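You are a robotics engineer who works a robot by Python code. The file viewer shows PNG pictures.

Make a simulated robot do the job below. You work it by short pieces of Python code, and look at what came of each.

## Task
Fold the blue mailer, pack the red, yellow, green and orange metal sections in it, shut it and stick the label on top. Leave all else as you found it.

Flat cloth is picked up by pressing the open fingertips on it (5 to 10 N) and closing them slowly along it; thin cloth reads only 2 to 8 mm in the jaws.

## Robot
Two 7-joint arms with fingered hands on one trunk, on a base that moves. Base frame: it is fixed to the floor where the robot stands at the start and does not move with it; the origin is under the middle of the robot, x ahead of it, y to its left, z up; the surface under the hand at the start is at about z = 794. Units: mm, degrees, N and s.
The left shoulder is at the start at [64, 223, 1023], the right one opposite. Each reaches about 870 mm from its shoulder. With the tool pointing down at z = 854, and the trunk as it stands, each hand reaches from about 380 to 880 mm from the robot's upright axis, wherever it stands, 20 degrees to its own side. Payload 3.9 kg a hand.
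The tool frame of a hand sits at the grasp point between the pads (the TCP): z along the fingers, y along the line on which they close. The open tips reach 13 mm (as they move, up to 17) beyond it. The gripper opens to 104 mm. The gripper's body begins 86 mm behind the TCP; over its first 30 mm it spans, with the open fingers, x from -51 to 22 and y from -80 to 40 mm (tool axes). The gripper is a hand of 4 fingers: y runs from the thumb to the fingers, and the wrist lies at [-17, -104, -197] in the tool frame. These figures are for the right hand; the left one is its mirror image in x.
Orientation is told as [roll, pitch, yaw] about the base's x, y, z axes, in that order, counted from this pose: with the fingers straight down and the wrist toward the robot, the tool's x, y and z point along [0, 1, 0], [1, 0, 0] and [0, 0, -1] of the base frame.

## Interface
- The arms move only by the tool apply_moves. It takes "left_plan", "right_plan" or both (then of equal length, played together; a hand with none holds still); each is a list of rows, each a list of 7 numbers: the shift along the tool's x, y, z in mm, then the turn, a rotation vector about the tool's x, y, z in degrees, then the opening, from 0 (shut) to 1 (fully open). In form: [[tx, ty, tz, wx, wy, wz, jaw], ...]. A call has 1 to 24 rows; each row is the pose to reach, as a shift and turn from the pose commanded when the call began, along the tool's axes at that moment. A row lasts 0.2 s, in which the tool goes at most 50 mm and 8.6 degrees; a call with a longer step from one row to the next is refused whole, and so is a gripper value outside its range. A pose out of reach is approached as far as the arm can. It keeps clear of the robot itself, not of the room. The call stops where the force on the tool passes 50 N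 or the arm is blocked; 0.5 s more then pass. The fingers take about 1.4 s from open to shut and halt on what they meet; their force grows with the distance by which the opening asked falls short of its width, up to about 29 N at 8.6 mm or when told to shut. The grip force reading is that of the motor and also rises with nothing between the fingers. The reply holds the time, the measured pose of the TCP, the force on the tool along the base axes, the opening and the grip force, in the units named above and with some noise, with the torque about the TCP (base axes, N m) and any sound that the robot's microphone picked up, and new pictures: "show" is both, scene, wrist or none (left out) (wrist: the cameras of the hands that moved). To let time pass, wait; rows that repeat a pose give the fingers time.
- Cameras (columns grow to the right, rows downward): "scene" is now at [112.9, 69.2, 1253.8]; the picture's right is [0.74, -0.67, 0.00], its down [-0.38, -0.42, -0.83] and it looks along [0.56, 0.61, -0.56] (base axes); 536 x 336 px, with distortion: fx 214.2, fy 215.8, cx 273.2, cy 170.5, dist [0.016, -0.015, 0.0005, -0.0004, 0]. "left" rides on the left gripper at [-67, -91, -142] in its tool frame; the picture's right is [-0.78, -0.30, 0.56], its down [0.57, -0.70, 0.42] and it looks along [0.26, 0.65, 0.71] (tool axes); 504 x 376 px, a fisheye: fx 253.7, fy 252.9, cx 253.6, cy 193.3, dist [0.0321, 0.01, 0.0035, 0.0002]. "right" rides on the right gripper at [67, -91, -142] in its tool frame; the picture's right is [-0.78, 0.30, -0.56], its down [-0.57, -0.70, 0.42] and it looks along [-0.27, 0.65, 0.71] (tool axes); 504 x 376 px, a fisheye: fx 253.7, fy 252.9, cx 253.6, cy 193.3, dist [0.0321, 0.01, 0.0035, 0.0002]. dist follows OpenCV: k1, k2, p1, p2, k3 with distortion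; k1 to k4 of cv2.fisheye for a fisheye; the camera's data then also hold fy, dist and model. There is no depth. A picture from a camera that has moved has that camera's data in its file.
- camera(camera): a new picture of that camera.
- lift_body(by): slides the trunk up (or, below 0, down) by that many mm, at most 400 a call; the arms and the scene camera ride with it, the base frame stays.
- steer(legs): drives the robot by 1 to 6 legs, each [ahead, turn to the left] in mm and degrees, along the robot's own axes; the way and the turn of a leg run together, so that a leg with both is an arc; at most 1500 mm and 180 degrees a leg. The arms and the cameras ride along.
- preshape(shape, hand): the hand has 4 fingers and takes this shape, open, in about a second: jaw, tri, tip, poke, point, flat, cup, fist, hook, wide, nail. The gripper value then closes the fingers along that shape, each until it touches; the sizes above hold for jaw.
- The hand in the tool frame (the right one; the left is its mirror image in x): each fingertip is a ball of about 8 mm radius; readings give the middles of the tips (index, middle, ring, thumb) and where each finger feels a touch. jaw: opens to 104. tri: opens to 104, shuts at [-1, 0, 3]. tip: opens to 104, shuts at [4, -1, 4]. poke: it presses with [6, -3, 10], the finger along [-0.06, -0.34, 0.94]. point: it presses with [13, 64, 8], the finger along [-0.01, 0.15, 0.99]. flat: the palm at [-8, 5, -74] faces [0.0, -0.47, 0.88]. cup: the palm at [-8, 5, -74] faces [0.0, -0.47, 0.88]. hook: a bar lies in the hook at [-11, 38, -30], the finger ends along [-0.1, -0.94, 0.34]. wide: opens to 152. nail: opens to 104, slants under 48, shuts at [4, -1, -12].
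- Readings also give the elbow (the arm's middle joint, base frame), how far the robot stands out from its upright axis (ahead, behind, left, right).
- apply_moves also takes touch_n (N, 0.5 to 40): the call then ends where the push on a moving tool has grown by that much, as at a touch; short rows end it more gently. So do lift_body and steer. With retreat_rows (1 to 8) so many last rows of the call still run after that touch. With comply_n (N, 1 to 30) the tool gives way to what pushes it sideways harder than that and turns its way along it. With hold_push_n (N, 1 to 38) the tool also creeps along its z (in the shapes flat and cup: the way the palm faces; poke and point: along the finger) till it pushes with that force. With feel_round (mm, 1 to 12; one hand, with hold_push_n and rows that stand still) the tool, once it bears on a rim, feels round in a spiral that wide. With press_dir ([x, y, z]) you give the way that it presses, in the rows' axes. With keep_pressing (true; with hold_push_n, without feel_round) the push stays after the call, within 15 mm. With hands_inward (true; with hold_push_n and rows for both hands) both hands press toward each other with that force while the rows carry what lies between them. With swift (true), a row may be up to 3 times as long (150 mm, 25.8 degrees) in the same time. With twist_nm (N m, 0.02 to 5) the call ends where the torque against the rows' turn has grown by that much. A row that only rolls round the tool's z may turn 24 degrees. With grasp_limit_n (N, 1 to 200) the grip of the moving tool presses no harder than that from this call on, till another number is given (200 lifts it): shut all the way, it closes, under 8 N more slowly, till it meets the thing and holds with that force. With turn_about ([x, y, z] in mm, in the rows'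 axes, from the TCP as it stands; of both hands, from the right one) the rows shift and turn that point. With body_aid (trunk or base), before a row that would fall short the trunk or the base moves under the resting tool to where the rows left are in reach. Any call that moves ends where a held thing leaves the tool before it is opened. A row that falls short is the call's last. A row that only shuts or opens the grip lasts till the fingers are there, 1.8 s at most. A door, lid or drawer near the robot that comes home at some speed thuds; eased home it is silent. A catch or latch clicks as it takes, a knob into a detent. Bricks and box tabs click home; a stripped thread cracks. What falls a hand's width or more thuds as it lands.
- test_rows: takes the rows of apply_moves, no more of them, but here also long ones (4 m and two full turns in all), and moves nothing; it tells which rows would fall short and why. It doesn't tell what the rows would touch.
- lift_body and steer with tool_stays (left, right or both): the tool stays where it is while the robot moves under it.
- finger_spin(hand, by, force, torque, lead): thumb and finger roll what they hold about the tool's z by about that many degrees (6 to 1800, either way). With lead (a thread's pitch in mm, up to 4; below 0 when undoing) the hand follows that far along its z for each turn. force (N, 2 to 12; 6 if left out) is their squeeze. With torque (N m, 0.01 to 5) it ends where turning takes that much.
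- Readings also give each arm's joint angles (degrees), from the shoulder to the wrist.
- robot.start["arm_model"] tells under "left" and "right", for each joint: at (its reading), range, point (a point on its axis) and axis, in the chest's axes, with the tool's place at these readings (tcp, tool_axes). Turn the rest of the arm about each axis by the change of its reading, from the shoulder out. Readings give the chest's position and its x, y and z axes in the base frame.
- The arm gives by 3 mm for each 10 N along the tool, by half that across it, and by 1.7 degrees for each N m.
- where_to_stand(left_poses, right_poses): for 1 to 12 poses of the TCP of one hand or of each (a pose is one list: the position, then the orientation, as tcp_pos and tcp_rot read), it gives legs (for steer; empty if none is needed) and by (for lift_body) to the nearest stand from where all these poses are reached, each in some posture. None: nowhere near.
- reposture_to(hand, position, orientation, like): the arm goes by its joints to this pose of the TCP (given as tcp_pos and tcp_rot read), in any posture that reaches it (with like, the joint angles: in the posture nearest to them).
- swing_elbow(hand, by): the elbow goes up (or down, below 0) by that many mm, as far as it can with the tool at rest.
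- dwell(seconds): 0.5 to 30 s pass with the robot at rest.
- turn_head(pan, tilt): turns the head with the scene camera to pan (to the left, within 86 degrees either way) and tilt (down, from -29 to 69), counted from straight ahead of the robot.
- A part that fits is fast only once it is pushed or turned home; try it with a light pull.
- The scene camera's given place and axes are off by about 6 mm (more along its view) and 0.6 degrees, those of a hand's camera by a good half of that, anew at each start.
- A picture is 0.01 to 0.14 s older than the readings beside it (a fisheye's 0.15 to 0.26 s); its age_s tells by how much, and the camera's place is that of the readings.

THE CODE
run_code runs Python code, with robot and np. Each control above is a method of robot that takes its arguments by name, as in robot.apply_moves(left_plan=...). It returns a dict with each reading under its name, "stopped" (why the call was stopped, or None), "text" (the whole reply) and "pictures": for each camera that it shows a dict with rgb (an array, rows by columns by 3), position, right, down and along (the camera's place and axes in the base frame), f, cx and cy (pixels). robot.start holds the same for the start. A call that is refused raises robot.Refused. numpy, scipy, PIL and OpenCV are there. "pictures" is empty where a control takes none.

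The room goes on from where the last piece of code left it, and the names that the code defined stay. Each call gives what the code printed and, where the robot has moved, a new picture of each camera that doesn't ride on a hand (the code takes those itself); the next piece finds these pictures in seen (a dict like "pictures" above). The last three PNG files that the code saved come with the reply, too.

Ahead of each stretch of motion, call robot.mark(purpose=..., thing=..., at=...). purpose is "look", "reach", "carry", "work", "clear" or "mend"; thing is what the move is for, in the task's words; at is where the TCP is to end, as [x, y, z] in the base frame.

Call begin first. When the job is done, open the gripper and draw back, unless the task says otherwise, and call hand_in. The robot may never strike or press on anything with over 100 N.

Request:
begin()

```text
The code runs in /workdir/runs/start0.
clock: 0.0
left_tcp_pos: [322.5, 474.1, 938.4]
left_tcp_rot: [0.0, 0.0, 0.0]
left_ft_force: [0.7, 0.3, 0.0]
left_moment: [0.05, 0.01, 0.01]
left_grip_width: 103.6
left_finger_force: 0.0
left_shape: jaw
left_fingertips: [[-11.7, 58.7, 2.8], [10.6, 59.5, 3.4], [34.7, 60.3, -0.4], [-0.4, -60.2, 0.6]]
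left_joint angles: [-15.9, 46.3, 61.0, 140.6, 77.1, -108.7, 8.5]
left_elbow: [13.1, 450.1, 844.5]
right_tcp_pos: [607.1, 4.0, 1018.6]
right_tcp_rot: [0.1, 0.0, 0.0]
right_ft_force: [0.2, 0.4, 0.3]
right_moment: [0.01, 0.02, 0.03]
right_grip_width: 103.5
right_finger_force: 0.0
right_shape: jaw
right_fingertips: [[12.1, 59.0, 3.1], [-11.0, 59.8, 3.6], [-34.8, 59.0, 0.5], [-0.8, -61.1, 1.1]]
right_joint angles: [85.2, 39.6, -52.4, 100.7, 59.4, -99.0, 70.2]
right_elbow: [365.1, -304.5, 1062.4]
trunk travel left (down, up): [-475.0, 465.0]
robot x, y, heading: [-1.5, 0.9, -0.1]
stands out: [684.0, 235.0, 528.0, 371.0]
chest position: [0.8, 0.3, 1025.1]
chest axes: [[1.0, 0.0, -0.0001], [0.0, 1.0, -0.0001], [0.0001, 0.0001, 1.0]]
head pan, tilt: [47.7, 34.4]
at 0 s; pictures: scene
```

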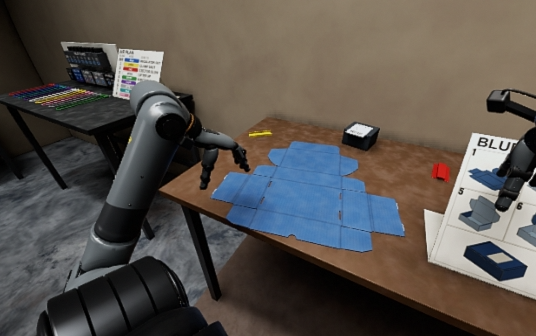

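```python
import json
from PIL import Image
def show(k,v,ind=0):
    if isinstance(v,dict):
        print(' '*ind+k+':')
        for a,b in v.items(): show(a,b,ind+2)
    elif isinstance(v,np.ndarray) and v.size>50: print(' '*ind+k, v.shape)
    else: print(' '*ind+str(k), v)
for k,v in robot.start.items(): show(k,v)
print([m for m in dir(robot) if not m.startswith('_')])
def save(p,name,s=2):
    im=Image.fromarray(p['rgb']); im=im.resize((im.width*s,im.height*s),Image.LANCZOS); im.save(name)
for c in ['scene','left','right']:
    r=robot.camera(camera=c)
    save(r['pictures'][c],c+'.png',3 if c=='scene' else 2)
    show(c,r['pictures'][c])
```

```text
stopped None
text clock: 0.0
left_tcp_pos: [322.5, 474.1, 938.4]
left_tcp_rot: [0.0, 0.0, 0.0]
left_ft_force: [0.7, 0.3, 0.0]
left_moment: [0.05, 0.01, 0.01]
left_grip_width: 103.6
left_finger_force: 0.0
left_shape: jaw
left_fingertips: [[-11.7, 58.7, 2.8], [10.6, 59.5, 3.4], [34.7, 60.3, -0.4], [-0.4, -60.2, 0.6]]
left_joint angles: [-15.9, 46.3, 61.0, 140.6, 77.1, -108.7, 8.5]
left_elbow: [13.1, 450.1, 844.5]
right_tcp_pos: [607.1, 4.0, 1018.6]
right_tcp_rot: [0.1, 0.0, 0.0]
right_ft_force: [0.2, 0.4, 0.3]
right_moment: [0.01, 0.02, 0.03]
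right_grip_width: 103.5
right_finger_force: 0.0
right_shape: jaw
right_fingertips: [[12.1, 59.0, 3.1], [-11.0, 59.8, 3.6], [-34.8, 59.0, 0.5], [-0.8, -61.1, 1.1]]
right_joint angles: [85.2, 39.6, -52.4, 100.7, 59.4, -99.0, 70.2]
right_elbow: [365.1, -304.5, 1062.4]
trunk travel left (down, up): [-475.0, 465.0]
robot x, y, heading: [-1.5, 0.9, -0.1]
stands out: [684.0, 235.0, 528.0, 371.0]
chest position: [0.8, 0.3, 1025.1]
chest axes: [[1.0, 0.0, -0.0001], [0.0, 1.0, -0.0001], [0.0001, 0.0001, 1.0]]
head pan, tilt: [47.7, 34.4]
clock 0.0
left_tcp_pos [322.5, 474.1, 938.4]
left_tcp_rot [0.0, 0.0, 0.0]
left_ft_force [0.7, 0.3, 0.0]
left_moment [0.05, 0.01, 0.01]
left_grip_width 103.6
left_finger_force 0.0
left_shape jaw
left_fingertips [[-11.7, 58.7, 2.8], [10.6, 59.5, 3.4], [34.7, 60.3, -0.4], [-0.4, -60.2, 0.6]]
left_joint angles [-15.9, 46.3, 61.0, 140.6, 77.1, -108.7, 8.5]
left_elbow [13.1, 450.1, 844.5]
right_tcp_pos [607.1, 4.0, 1018.6]
right_tcp_rot [0.1, 0.0, 0.0]
right_ft_force [0.2, 0.4, 0.3]
right_moment [0.01, 0.02, 0.03]
right_grip_width 103.5
right_finger_force 0.0
right_shape jaw
right_fingertips [[12.1, 59.0, 3.1], [-11.0, 59.8, 3.6], [-34.8, 59.0, 0.5], [-0.8, -61.1, 1.1]]
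right_joint angles [85.2, 39.6, -52.4, 100.7, 59.4, -99.0, 70.2]
right_elbow [365.1, -304.5, 1062.4]
trunk travel left (down, up) [-475.0, 465.0]
robot x, y, heading [-1.5, 0.9, -0.1]
stands out [684.0, 235.0, 528.0, 371.0]
chest position [0.8, 0.3, 1025.1]
chest axes [[1.0, 0.0, -0.0001], [0.0, 1.0, -0.0001], [0.0001, 0.0001, 1.0]]
head pan, tilt [47.7, 34.4]
pictures:
  scene:
    position [ 112.9   69.2 1253.8]
    right [ 0.7395 -0.6732  0.    ]
    down [-0.3803 -0.4178 -0.8251]
    along [ 0.5554  0.6102 -0.565 ]
    f 214.2
    cx 273.2
    cy 170.5
    fy 215.8
    dist [ 0.016  -0.015   0.0005 -0.0004  0.    ]
    model radial
    age_s 0.038
    rgb (336, 536, 3)
  right:
    position [ 516.    69.5 1160.5]
    right [ 0.2959 -0.7765  0.5563]
    down [-0.7014 -0.5719 -0.4253]
    along [ 0.6485 -0.2644 -0.7139]
    f 253.7
    cx 253.6
    cy 193.3
    fy 252.9
    dist [0.0321 0.01   0.0035 0.0002]
    model fisheye
    age_s 0.161
    rgb (376, 504, 3)
  left:
    position [ 231.6  406.6 1080. ]
    right [-0.297  -0.7751 -0.5576]
    down [-0.7005  0.5737 -0.4244]
    along [ 0.6489  0.2645 -0.7133]
    f 253.7
    cx 253.6
    cy 193.3
    fy 252.9
    dist [0.0321 0.01   0.0035 0.0002]
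    model fisheye
    age_s 0.182
    rgb (376, 504, 3)
arm_model:
  left:
    at [-15.89, 46.34, 60.99, 140.6, 77.12, -108.71, 8.51]
    range [[-66.0, 170.0], [-23.0, 147.0], [-147.0, 147.0], [2.0, 144.0], [-164.0, 164.0], [-115.0, 115.0], [-172.0, 172.0]]
    point [[69.9, 153.4, -3.9], [64.2, 222.7, -3.1], [43.5, 284.6, -60.3], [12.5, 448.3, -178.9], [81.9, 461.4, -90.7], [217.8, 489.8, 104.9], [250.9, 489.8, 61.0]]
    axis [[0.0, -0.9553, -0.2957], [0.9618, 0.081, -0.2615], [0.2391, -0.7137, 0.6584], [0.7764, -0.2667, -0.571], [-0.5548, 0.1404, -0.82], [-0.1182, -0.989, -0.0893], [-0.602, -0.0001, 0.7985]]
    slides [False, False, False, False, False, False, False]
    tcp [322.3, 473.0, -91.6]
    tool_axes [[0.0, 1.0, 0.0002], [1.0, 0.0, 0.0002], [0.0002, 0.0002, -1.0]]
  right:
    at [85.2, 39.57, -52.39, 100.73, 59.36, -99.03, 70.15]
    range [[-66.0, 170.0], [-23.0, 147.0], [-147.0, 147.0], [2.0, 144.0], [-164.0, 164.0], [-115.0, 115.0], [-172.0, 172.0]]
    point [[69.9, -153.7, -3.9], [90.3, -217.6, 14.0], [170.3, -251.2, 17.4], [367.3, -303.5, 35.3], [415.2, -208.6, 74.1], [501.7, -14.3, 184.8], [534.8, -14.3, 140.8]]
    axis [[0.0, -0.9554, 0.2954], [-0.0836, -0.2943, -0.952], [0.9214, -0.3866, 0.0386], [-0.1653, -0.3002, 0.9395], [0.174, 0.9288, 0.3274], [0.751, -0.3401, 0.5659], [0.6017, -0.0002, -0.7987]]
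    slides [False, False, False, False, False, False, False]
    tcp [606.1, 2.5, -11.8]
    tool_axes [[0.0006, 1.0, 0.0002], [1.0, -0.0006, -0.0001], [-0.0001, 0.0002, -1.0]]
['Refused', 'start']
scene:
  position [ 112.9   69.2 1253.8]
  right [ 0.7395 -0.6732  0.    ]
  down [-0.3803 -0.4178 -0.8251]
  along [ 0.5554  0.6102 -0.565 ]
  f 214.2
  cx 273.2
  cy 170.5
  fy 215.8
  dist [ 0.016  -0.015   0.0005 -0.0004  0.    ]
  model radial
  age_s 0.038
  rgb (336, 536, 3)
left:
  position [ 231.6  406.6 1080. ]
  right [-0.297  -0.7751 -0.5576]
  down [-0.7005  0.5737 -0.4244]
  along [ 0.6489  0.2645 -0.7133]
  f 253.7
  cx 253.6
  cy 193.3
  fy 252.9
  dist [0.0321 0.01   0.0035 0.0002]
  model fisheye
  age_s 0.182
  rgb (376, 504, 3)
right:
  position [ 516.    69.5 1160.5]
  right [ 0.2959 -0.7765  0.5563]
  down [-0.7014 -0.5719 -0.4253]
  along [ 0.6485 -0.2644 -0.7139]
  f 253.7
  cx 253.6
  cy 193.3
  fy 252.9
  dist [0.0321 0.01   0.0035 0.0002]
  model fisheye
  age_s 0.161
  rgb (376, 504, 3)
at 0 s; pictures: scene.png, left.png, right.png
```

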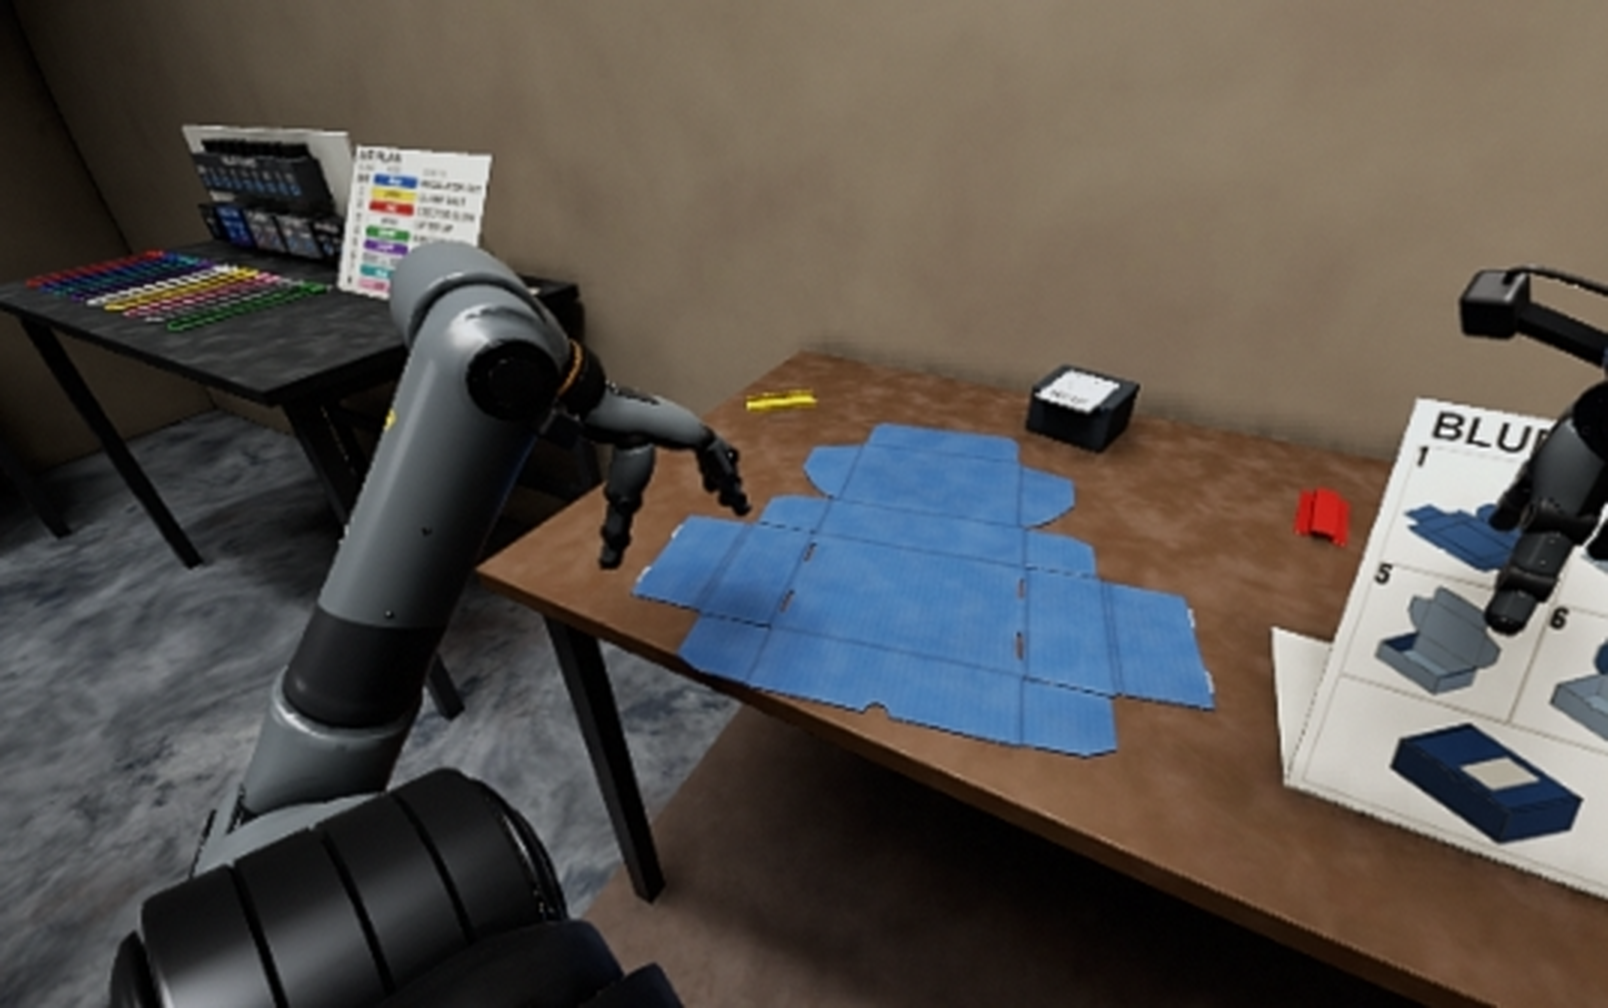

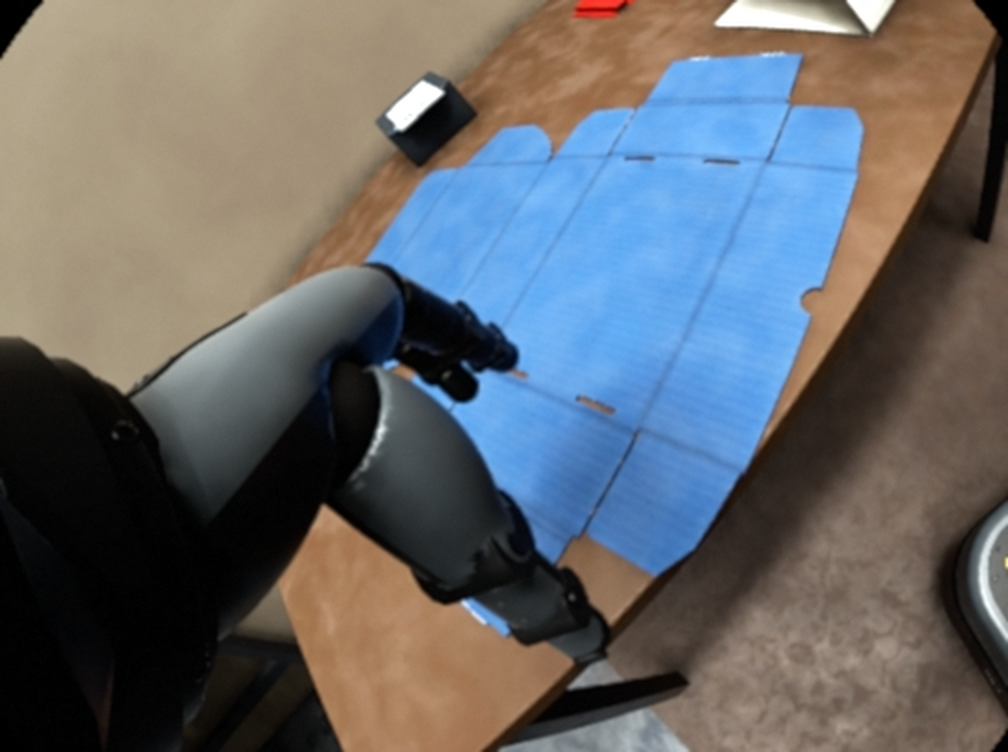

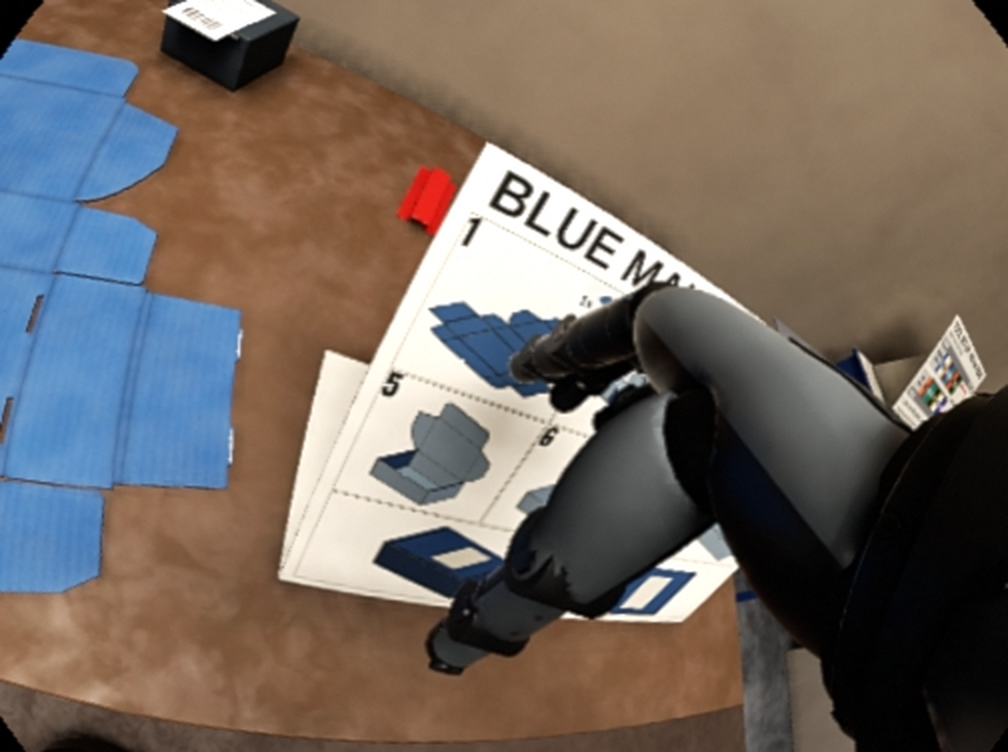

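```python
import cv2
from scipy.spatial.transform import Rotation as Rot
from PIL import ImageDraw
def K(p): return np.array([[p['f'],0,p['cx']],[0,p.get('fy',p['f']),p['cy']],[0,0,1.]])
def Rc(p): return np.array([p['right'],p['down'],p['along']],float).T
def rays(p,uv):
    uv=np.array(uv,float).reshape(-1,1,2)
    if p['model']=='fisheye': n=cv2.fisheye.undistortPoints(uv,K(p),np.array(p['dist'],float))
    else: n=cv2.undistortPoints(uv,K(p),np.array(p['dist'],float))
    n=n.reshape(-1,2); d=np.c_[n,np.ones(len(n))]@Rc(p).T
    return d/np.linalg.norm(d,axis=1)[:,None]
def onz(p,uv,z=794):
    d=rays(p,uv); o=np.array(p['position'],float); t=(z-o[2])/d[:,2]
    return o+d*t[:,None]
def proj(p,P):
    P=np.array(P,float).reshape(-1,3); c=(P-np.array(p['position']))@Rc(p)
    D=np.array(p['dist'],float)
    if p['model']=='fisheye':
        r=np.hypot(c[:,0],c[:,1])+1e-9; th=np.arctan2(r,c[:,2])
        td=th*(1+D[0]*th**2+D[1]*th**4+D[2]*th**6+D[3]*th**8)
        x=td*c[:,0]/r; y=td*c[:,1]/r
    else:
        z=np.maximum(c[:,2],1e-3); a=c[:,0]/z; b=c[:,1]/z; r2=a*a+b*b; r2c=np.minimum(r2,3.0)
        k=1+D[0]*r2c+D[1]*r2c**2+D[4]*r2c**3
        x=a*k+2*D[2]*a*b+D[3]*(r2+2*a*a); y=b*k+D[2]*(r2+2*b*b)+2*D[3]*a*b
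    return np.c_[p['f']*x+p['cx'],p.get('fy',p['f'])*y+p['cy']]
def ortho(p,x0,x1,y0,y1,z=794,s=1.0,name=None,grid=50,T=None):
    # picture: up = +x, left = +y
    xs=np.arange(x1,x0,-1/s); ys=np.arange(y1,y0,-1/s)
    X,Y=np.meshgrid(xs,ys,indexing='ij'); P=np.c_[X.ravel(),Y.ravel(),np.full(X.size,z)]
    if T is not None: P=P@T[:3,:3].T+T[:3,3]
    uv=proj(p,P).astype(np.float32)
    im=cv2.remap(p['rgb'],uv[:,0].reshape(X.shape),uv[:,1].reshape(X.shape),cv2.INTER_CUBIC)
    im=Image.fromarray(im); d=ImageDraw.Draw(im,'RGBA')
    if grid:
        for x in np.arange(np.ceil(x0/grid)*grid,x1,grid):
            d.line([(0,(x1-x)*s),(im.width,(x1-x)*s)],fill=(255,255,0,60)); d.text((2,(x1-x)*s),str(int(x)),fill=(255,255,0,255))
        for y in np.arange(np.ceil(y0/grid)*grid,y1,grid):
            d.line([((y1-y)*s,0),((y1-y)*s,im.height)],fill=(255,255,0,60)); d.text(((y1-y)*s+2,2),str(int(y)),fill=(255,255,0,255))
    if name: im.save(name)
    return im
P0={c:robot.camera(camera=c)['pictures'][c] for c in ['scene','left','right']}
ortho(P0['scene'],150,1200,-400,1100,s=0.8,name='o.png',grid=100)
robot.mark(purpose='look',thing='instruction sheet and metal sections',at=[607,4,1018])
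r=robot.turn_head(pan=-5,tilt=30)
print(r['text']); P1=r['pictures']['scene']; save(P1,'scene.png',3)
```

```text
clock: 1.6
left_tcp_pos: [323.0, 473.1, 940.3]
left_tcp_rot: [0.0, 0.0, 0.0]
left_ft_force: [-0.3, 0.3, 0.4]
left_moment: [0.02, 0.0, -0.03]
left_grip_width: 103.6
left_finger_force: 0.0
left_shape: jaw
left_fingertips: [[-11.7, 58.7, 2.8], [10.6, 59.5, 3.4], [34.7, 60.3, -0.4], [-0.4, -60.2, 0.6]]
left_joint angles: [-15.6, 46.8, 61.2, 140.4, 77.5, -109.0, 8.8]
left_elbow: [15.2, 450.2, 848.1]
right_tcp_pos: [606.8, 3.5, 1020.5]
right_tcp_rot: [0.1, 0.0, 0.0]
right_ft_force: [-0.1, 0.5, 0.7]
right_moment: [0.01, 0.01, 0.03]
right_grip_width: 103.5
right_finger_force: 0.1
right_shape: jaw
right_fingertips: [[12.1, 59.0, 3.1], [-11.0, 59.8, 3.6], [-34.8, 60.4, 0.1], [-0.8, -61.1, 1.1]]
right_joint angles: [85.5, 39.5, -52.3, 100.4, 59.6, -99.2, 70.0]
right_elbow: [367.8, -302.8, 1064.7]
trunk travel left (down, up): [-475.0, 465.0]
robot x, y, heading: [-1.5, 0.9, -0.1]
stands out: [684.0, 235.0, 529.0, 370.0]
chest position: [0.8, 0.3, 1025.1]
chest axes: [[1.0, 0.0, -0.0001], [0.0, 1.0, -0.0001], [0.0001, 0.0001, 1.0]]
head pan, tilt: [-5.0, 30.1]
at 2 s; pictures: scene, o.png, scene.png
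```

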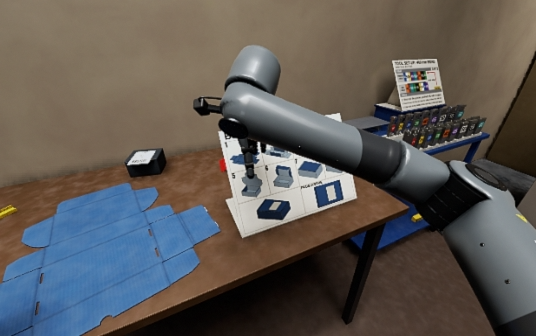

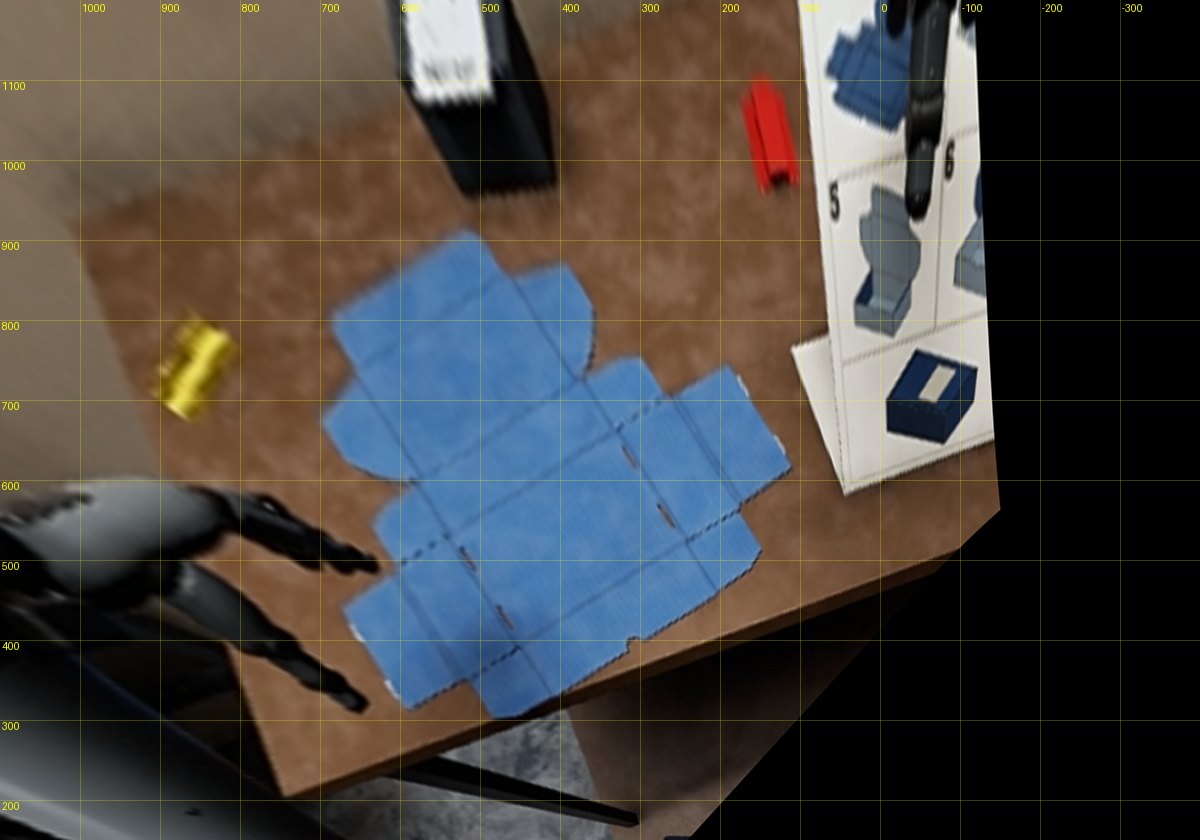

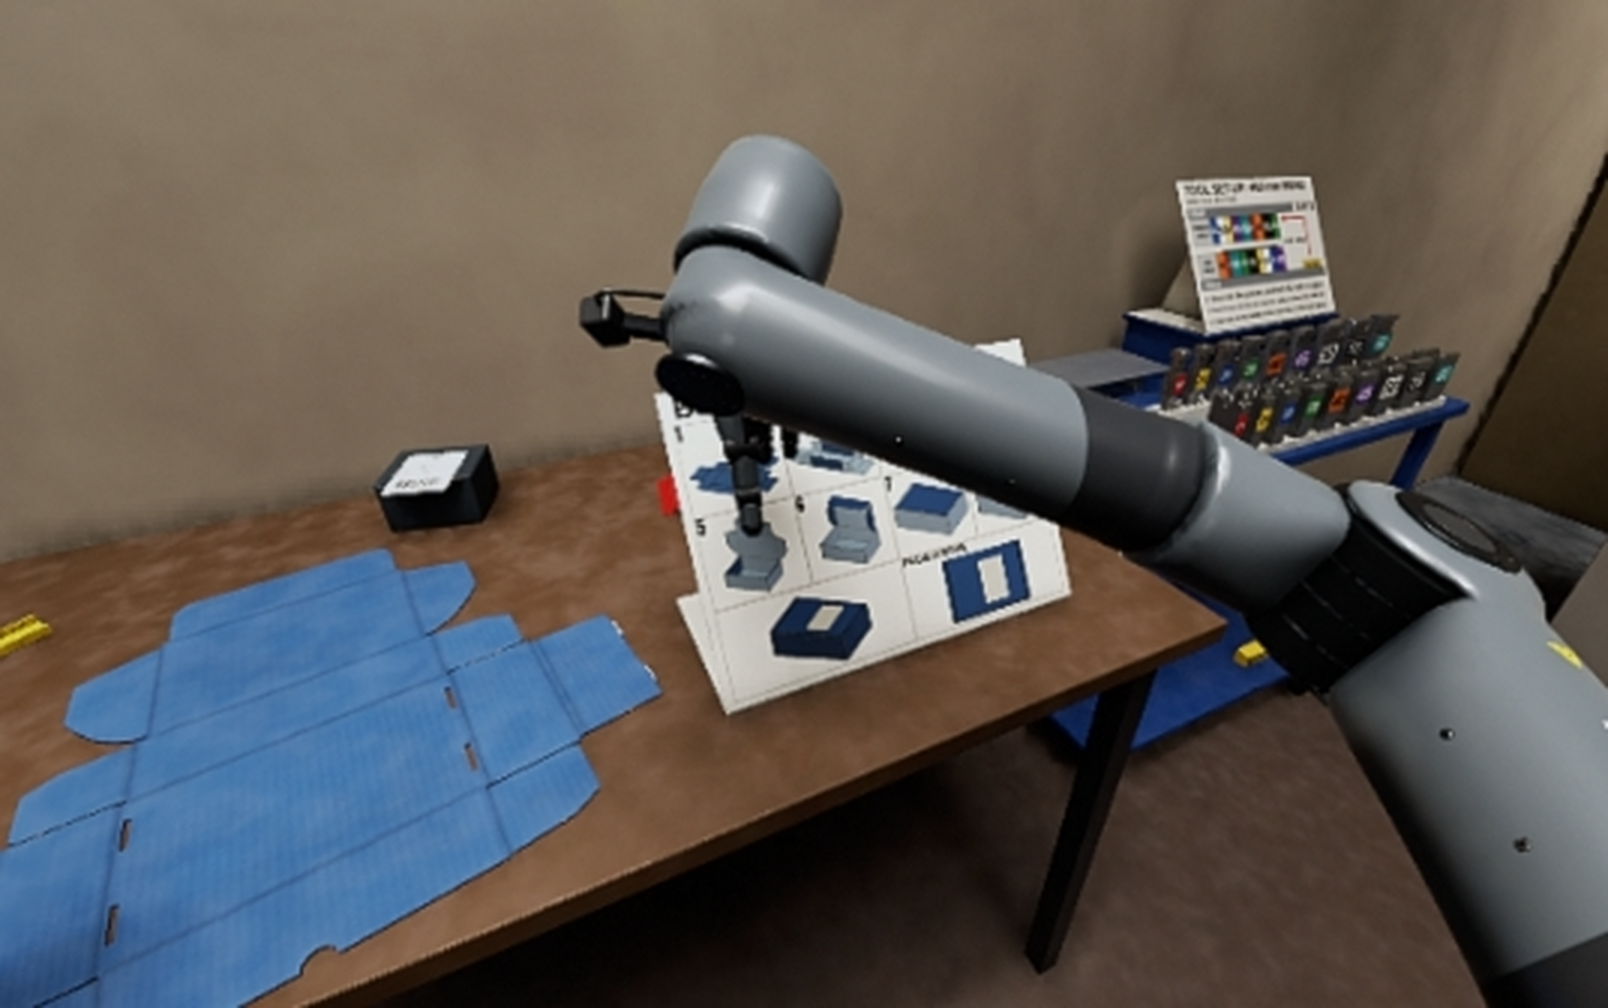

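```python
ortho(P1,250,950,50,750,s=1.6,name='o1.png',grid=50)
ortho(P0['left'],250,950,50,750,s=1.6,name='o2.png',grid=50)
ortho(P0['right'],250,1150,-350,750,s=1.2,name='o3.png',grid=50)
```

```text
at 2 s; pictures: o1.png, o2.png, o3.png
```

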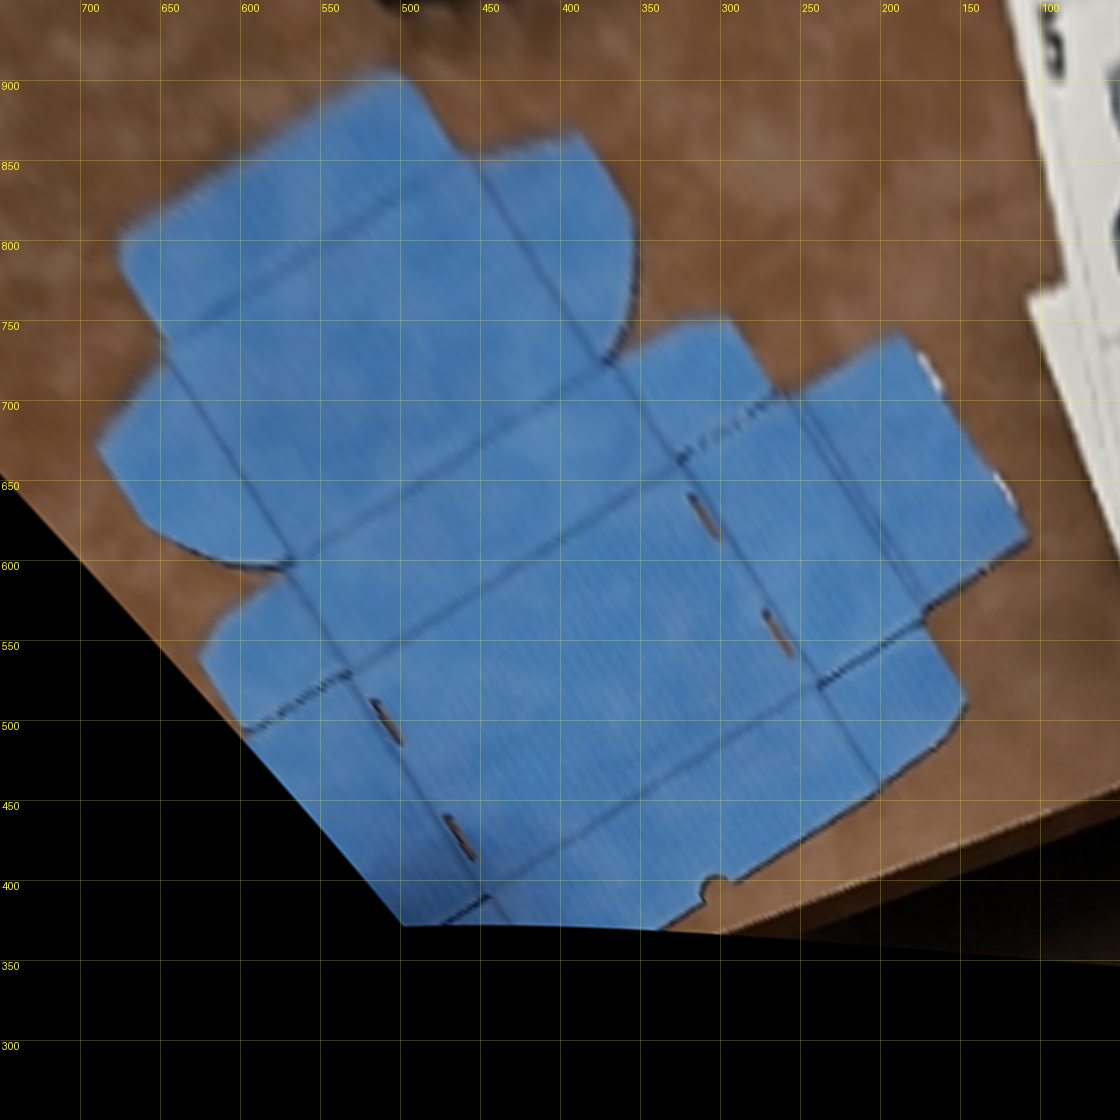

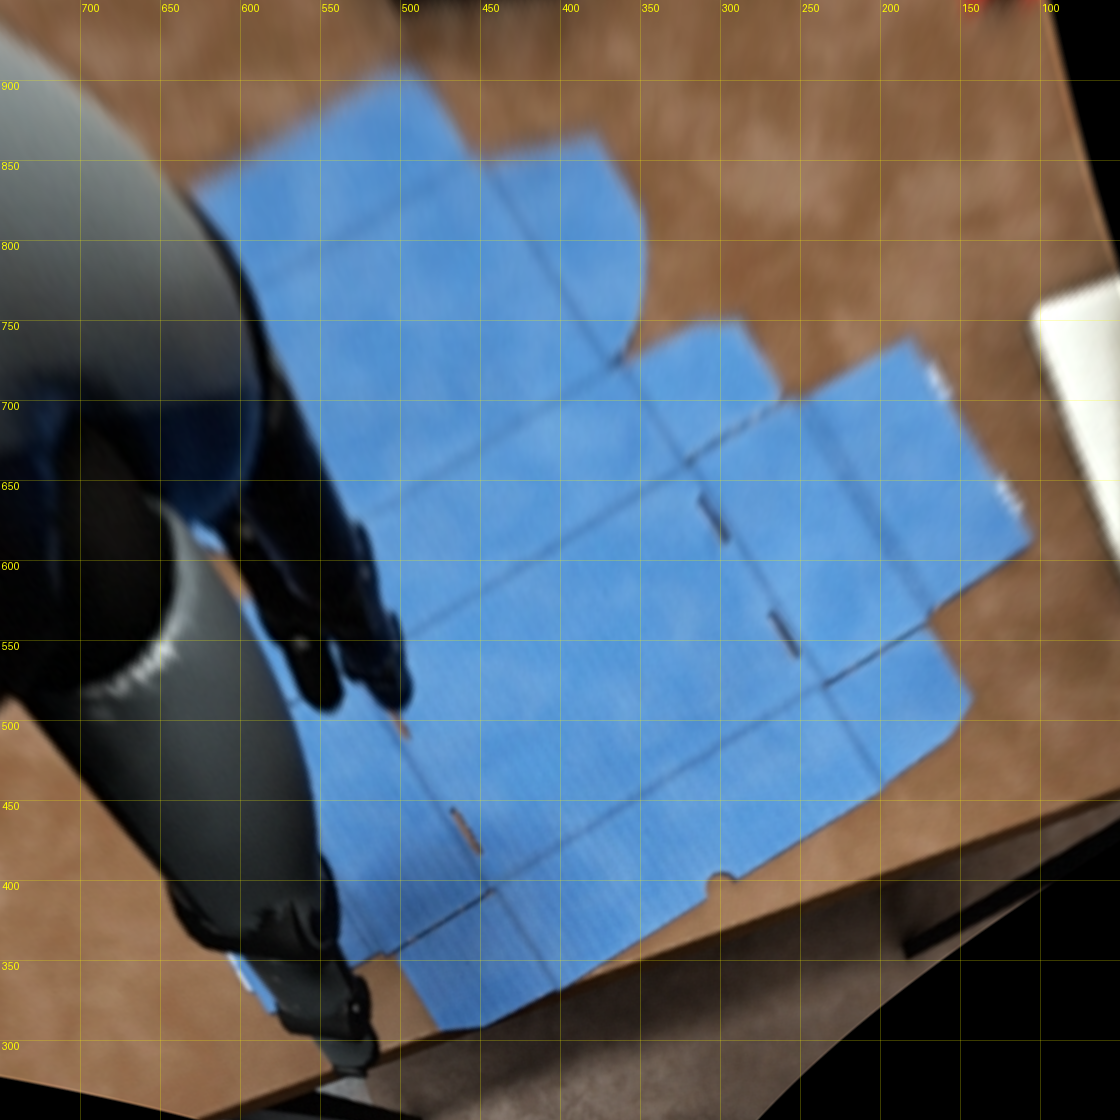

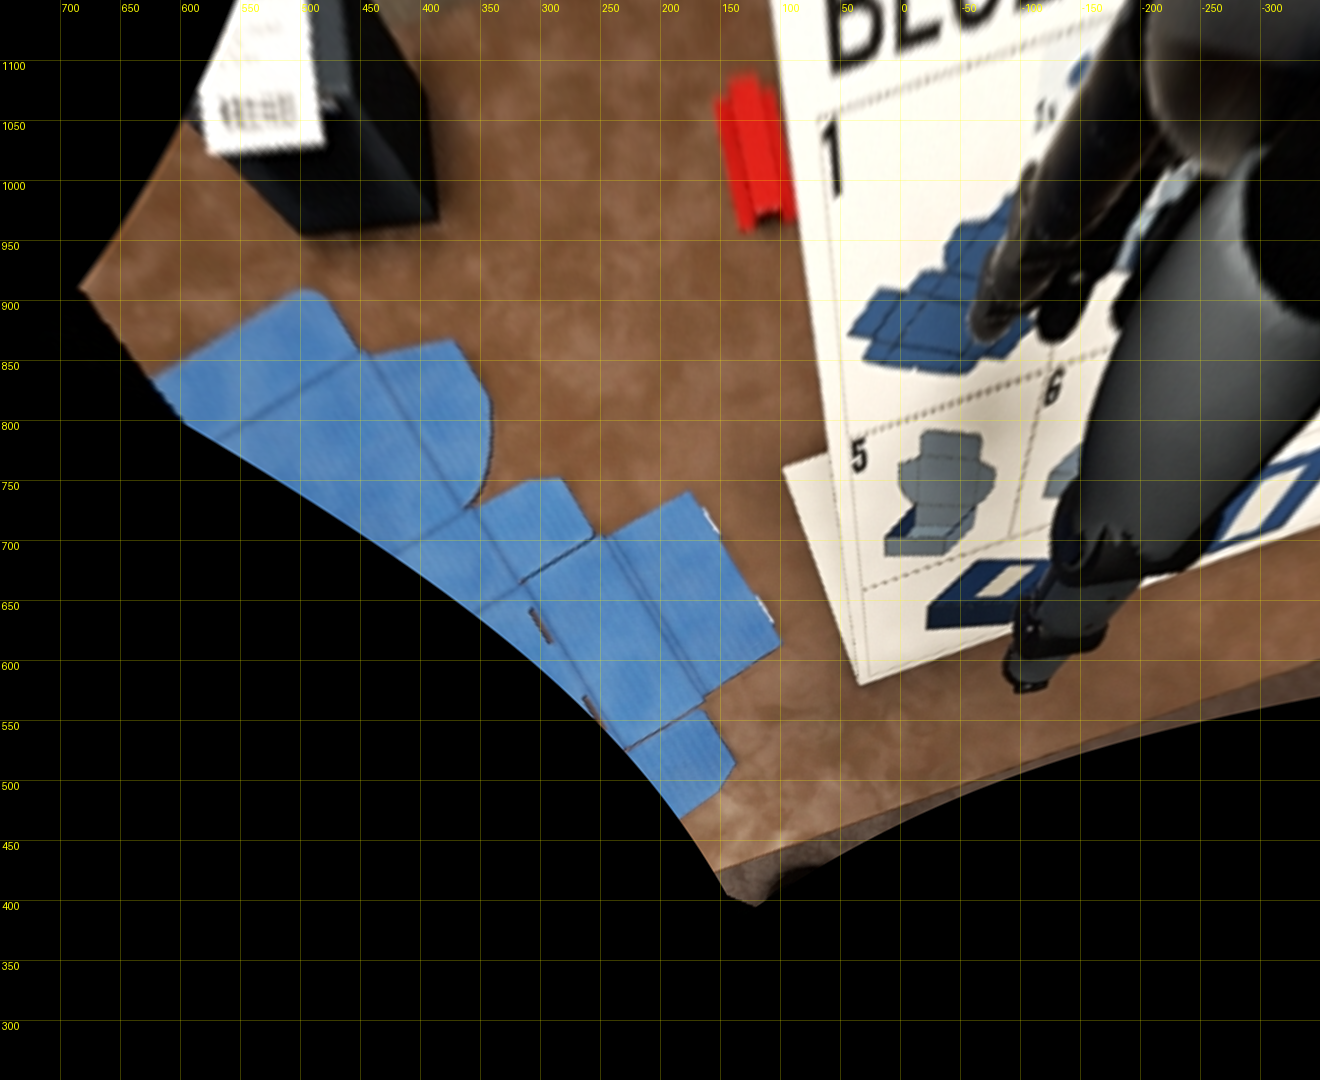

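```python
from scipy.optimize import least_squares
R0=np.array([[0,1,0],[1,0,0],[0,0,-1.]]).T
def rpy2R(r): return Rot.from_euler('xyz',r,degrees=True).as_matrix()@R0
def R2rpy(R): return Rot.from_matrix(R@R0.T).as_euler('xyz',degrees=True)
def rot(ax,deg):
    ax={'x':[1,0,0],'y':[0,1,0],'z':[0,0,1]}.get(ax,ax) if isinstance(ax,str) else ax
    ax=np.array(ax,float); return Rot.from_rotvec(ax/np.linalg.norm(ax)*np.radians(deg)).as_matrix()
def TT(R,p):
    T=np.eye(4); T[:3,:3]=R; T[:3,3]=p; return T
def ap(T,p): return np.array(p,float)@T[:3,:3].T+T[:3,3]
AM=robot.start['arm_model']
def fk(h,q,pts=False):
    m=AM[h]; T=np.eye(4); P=[]
    for i in range(7):
        p=np.array(m['point'][i]); P.append(ap(T,p))
        R=rot(m['axis'][i],q[i]-m['at'][i]); T=T@TT(R,p-R@p)
    T=T@TT(np.array(m['tool_axes']).T,m['tcp'])
    return (T,np.array(P)) if pts else T
def ik(h,T,q0=None,w=0.02):
    m=AM[h]; rg=np.array(m['range']); qn=np.array([20,40,0,100,0,-40,0.]) if q0 is None else np.array(q0,float)
    def f(q):
        F=fk(h,q); return np.r_[F[:3,3]-T[:3,3],Rot.from_matrix(F[:3,:3]@T[:3,:3].T).as_rotvec()*300,w*(q-qn)]
    s=least_squares(f,np.clip(qn,rg[:,0]+3,rg[:,1]-3),bounds=(rg[:,0]+2,rg[:,1]-2),max_nfev=60)
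    return s.x,np.linalg.norm(s.fun[:6])
np.set_printoptions(precision=1,suppress=True,linewidth=160)
for h in ['left','right']:
    print(fk(h,r[h+'_joint angles'])[:3,3]+r['chest position'], r[h+'_tcp_pos'])
for ch in [1025,1125,1225]:
  for D in [500,560]:
    print('chest',ch,'D',D)
    for nm,(u,v,w,yaw) in dict(front=(-130,-80,0,0),front20=(-130,-80,0,30),frontup=(-50,-80,60,0),side=(0,-250,0,90),sidein=(0,-90,60,90),hold=(30,0,0,90),hold45=(30,0,0,45),back=(150,-170,0,90),back0=(150,-170,0,0)).items():
        T=TT(rpy2R([0,0,yaw]),[D+u,v,800+w-ch]); q,e=ik('right',T)
        print('  ',nm,q,round(e,1),fk('right',q,True)[1][3]+[0,0,ch])
```

```text
[323.3 473.3 936.3] [323.0, 473.1, 940.3]
[ 607.2    2.7 1015.6] [606.8, 3.5, 1020.5]
chest 1025 D 500
   front [ -11.8  -11.9  -47.2  142.   -39.3 -104.6   14.9] 0.0 [  35.9 -141.7  744. ]
   front20 [  -8.9  -21.   -35.5  142.   -20.5 -108.3  -18.1] 16.8 [  57.2 -103.6  756.4]
   frontup [  37.2   39.9  -40.4  142.    28.7 -113.    69.2] 3.6 [ 266.3 -372.   857.2]
   side [  22.7   39.4    2.6  110.3   84.7 -108.6  -50.7] 0.0 [ 208.4 -397.7  830.7]
   sidein [  37.2   30.7  -12.5  115.9   79.8 -104.5  -29.1] 0.0 [ 276.2 -342.   844.8]
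   hold [ 39.8  18.3 -23.2 104.1  65.3 -97.3 -32.6] 0.0 [ 289.4 -276.5  828.2]
   hold45 [ 30.9  16.  -29.8 117.   31.7 -92.7   9.1] 0.0 [ 251.  -271.6  793.6]
   back [  52.1   21.2   -3.5   69.4   63.6 -106.1  -62.7] 0.0 [ 332.  -283.9  887. ]
   back0 [ 33.8  11.8 -11.8  98.8   7.2 -92.7  22.3] 0.0 [ 265.2 -256.4  801.8]
chest 1025 D 560
   front [   7.4    2.7  -37.3  136.3  -17.8 -110.1   30.2] 0.0 [ 131.4 -217.2  736.6]
   front20 [   9.5   15.7  -28.4  142.    15.  -103.7   14.8] 0.0 [ 147.  -285.4  747.1]
   frontup [  34.5   24.7  -32.7  128.9   17.  -113.    51.9] 0.0 [ 265.7 -309.2  817.1]
   side [  33.5   34.     0.7   95.1   77.5 -110.7  -56.7] 0.0 [ 258.7 -365.8  844.4]
   sidein [  44.4   24.3  -11.   100.6   73.8 -107.   -37.2] 0.0 [ 306.5 -304.7  858.7]
   hold [ 47.4  12.2 -18.3  87.2  61.5 -98.2 -41.7] 0.0 [ 315.7 -239.5  851.4]
   hold45 [ 37.6  12.6 -25.8 103.4  33.  -89.3   2.9] 0.0 [ 278.8 -249.9  812.6]
   back [ 74.8  18.4  -2.3  27.4  57.3 -97.1 -80.1] 0.1 [ 376.5 -237.2  991.8]
   back0 [ 43.2  11.6 -10.4  82.5   8.8 -85.8  20.9] 0.0 [ 302.  -245.4  835.6]
chest 1125 D 500
   front [-16.2  11.6 -47.4 137.7 -27.4 -89.   36. ] 0.0 [   3.6 -258.   839.7]
   front20 [-19.7   6.7 -36.5 142.   -4.6 -85.3  -2. ] 0.0 [  -9.2 -236.6  840.9]
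   frontup [   4.1    4.4  -36.3  131.3  -16.7 -101.4   31.1] 0.0 [ 114.9 -227.1  833.7]
   side [ 15.6  37.7  -3.8 105.4  77.8 -98.9 -61.2] 0.0 [ 177.2 -393.   909.1]
   sidein [ 27.2  30.1 -18.4 113.8  71.7 -95.8 -38.7] 0.0 [ 234.  -346.3  910.5]
   hold [ 31.9  17.1 -27.9  98.6  59.5 -88.2 -41.5] 0.0 [ 255.9 -277.1  898.6]
   hold45 [ 21.3  15.9 -34.6 110.9  25.4 -79.3   4.1] 0.0 [ 205.3 -277.2  867.1]
   back [ 47.   18.2  -5.5  62.2  59.5 -97.4 -71.9] 0.0 [ 316.5 -275.2  960. ]
   back0 [ 25.2  10.  -14.5  92.9   3.4 -78.9  22.4] 0.0 [ 226.6 -253.9  874.6]
chest 1125 D 560
   front [ -6.4   7.5 -39.8 129.6 -20.4 -89.9  33.5] 0.0 [  58.8 -242.1  831.2]
   front20 [ -0.4  26.3 -35.2 135.5  12.  -82.   17.5] 0.0 [  91.9 -335.9  854. ]
   frontup [ 12.6   2.6 -29.5 120.9 -11.7 -98.6  29.7] 0.0 [ 160.1 -217.8  843.8]
   side [  27.    31.    -3.4   89.7   71.3 -102.1  -66.7] 0.0 [ 233.3 -357.   916.6]
   sidein [ 35.4  23.9 -16.3  98.4  68.5 -97.9 -45.7] 0.0 [ 271.8 -311.   923.5]
   hold [ 40.4  10.2 -21.7  81.1  56.9 -89.4 -50.3] 0.0 [ 289.3 -236.8  921.3]
   hold45 [ 29.1  11.8 -29.9  97.5  28.2 -76.9  -1.6] 0.0 [ 241.5 -252.5  883.8]
   back [ 72.1  21.6 -35.7  20.8  88.8 -82.2 -86.4] 8.7 [ 372.5 -243.  1072.9]
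   back0 [ 36.    9.3 -12.4  76.2   5.3 -73.   21.1] 0.0 [ 273.5 -240.9  906.9]
chest 1225 D 500
   front [-24.7  11.1 -44.  124.3 -30.  -68.8  38.6] 0.0 [ -38.8 -253.1  951.6]
   front20 [-17.4  27.4 -41.4 130.4  -0.8 -63.1  15.7] 0.0 [  -1.4 -336.4  962.4]
   frontup [ -7.1   6.7 -37.6 122.3 -19.8 -82.2  33.6] 0.0 [  56.2 -239.   931.1]
   side [ 13.1  36.2 -11.3  95.   73.8 -88.1 -71.3] 0.0 [ 165.4 -384.9  997.9]
   sidein [ 20.5  27.8 -23.7 106.3  65.  -86.8 -48.8] 0.0 [ 202.9 -339.   987.4]
   hold [ 27.   13.4 -30.3  87.3  54.8 -79.1 -52. ] 0.0 [ 232.6 -262.1  979.4]
   hold45 [ 15.3  13.8 -37.2  99.7  21.3 -65.2  -1.1] 0.0 [ 173.9 -269.4  952.2]
   back [ 48.7  13.4  -3.9  43.1  54.4 -86.7 -85.3] 0.0 [ 321.6 -250.6 1060.9]
   back0 [ 20.8   8.5 -16.8  81.5   0.3 -63.7  23.8] 0.0 [ 205.  -248.5  962.5]
chest 1225 D 560
   front [-14.5   7.1 -38.6 117.2 -23.9 -70.9  35.6] 0.0 [  16.7 -239.2  935.4]
   front20 [ -7.7  23.9 -37.5 122.7   6.2 -65.3  13.3] 0.0 [  51.8 -323.7  948.9]
   frontup [  2.6   3.7 -31.7 112.6 -15.2 -81.3  31.7] 0.0 [ 108.9 -225.7  932.9]
   side [ 25.   30.7 -11.   78.5  70.5 -90.1 -76.5] 0.1 [ 224.4 -353.9 1008.4]
   sidein [ 29.2  20.5 -19.5  90.6  62.4 -89.7 -55.7] 0.0 [ 245.7 -299.2  997.4]
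   hold [ 37.1   5.7 -22.   68.1  52.6 -80.2 -61.4] 0.0 [ 273.8 -217.8 1006.4]
   hold45 [ 23.9   9.1 -32.1  86.2  25.1 -63.5  -7. ] 0.0 [ 216.5 -242.4  967.8]
   back [ 64.7  19.2 -39.1  20.7  90.5 -72.4 -91.3] 31.6 [ 360.1 -242.  1131.2]
   back0 [ 33.2   7.4 -14.6  63.4   3.  -57.8  22.7] 0.0 [ 260.7 -233.6  995.9]
at 2 s; pictures: none, as the robot has not moved
```

```python
def arc(pose,leg):
    x,y,h=pose; d,t=leg; tr=np.radians(t); c=d*(np.sinc(tr/2/np.pi)); a=np.radians(h+t/2)
    return np.array([x+c*np.cos(a),y+c*np.sin(a),h+t])
tgt=np.array([103.4,116.8,32.3])
s=least_squares(lambda z: arc(arc([-1.5,0.9,-0.1],[20,z[0]]),[z[1],z[2]])-tgt,[60,130,-30]).x
print(s)
robot.mark(purpose='reach',thing='blue mailer',at=[614,444,1150])
r=robot.lift_body(by=130)
r=robot.steer(legs=[[20,float(s[0])],[float(s[1]),float(s[2])]])
print(r['text']); P2=r['pictures']['scene']; save(P2,'scene.png',3)
for c in ['left','right']:
    save(robot.camera(camera=c)['pictures'][c],c+'.png',2)
```

```text
[ 67.4 140.3 -35. ]
clock: 9.2
left_tcp_pos: [98.2, 691.4, 1070.9]
left_tcp_rot: [-0.1, 0.0, 34.6]
left_ft_force: [0.0, -0.6, 0.1]
left_moment: [0.02, 0.04, -0.01]
left_grip_width: 103.6
left_finger_force: 0.0
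left_shape: jaw
left_fingertips: [[-11.7, 58.7, 2.8], [10.6, 59.5, 3.4], [34.7, 60.3, -0.4], [-0.4, -60.2, 0.6]]
left_joint angles: [-15.6, 46.7, 61.2, 140.5, 77.5, -109.0, 8.8]
left_elbow: [-141.7, 498.8, 977.6]
right_tcp_pos: [598.9, 465.3, 1150.7]
right_tcp_rot: [0.0, 0.0, 34.4]
right_ft_force: [0.2, 0.2, 0.0]
right_moment: [0.01, 0.0, -0.04]
right_grip_width: 103.5
right_finger_force: 0.0
right_shape: jaw
right_fingertips: [[12.1, 59.0, 3.1], [-11.0, 59.8, 3.6], [-34.8, 60.4, 0.1], [-0.8, -61.1, 1.1]]
right_joint angles: [85.4, 39.4, -52.2, 100.4, 59.5, -99.3, 70.0]
right_elbow: [573.3, 76.6, 1191.7]
trunk travel left (down, up): [-605.0, 335.0]
robot x, y, heading: [101.4, 120.2, 34.1]
stands out: [684.0, 240.0, 528.0, 371.0]
chest position: [100.4, 118.2, 1155.2]
chest axes: [[0.8243, 0.5661, -0.0006], [-0.5661, 0.8243, 0.0003], [0.0007, 0.0002, 1.0]]
head pan, tilt: [-5.0, 30.1]
at 9 s; pictures: scene, scene.png, left.png, right.png
```

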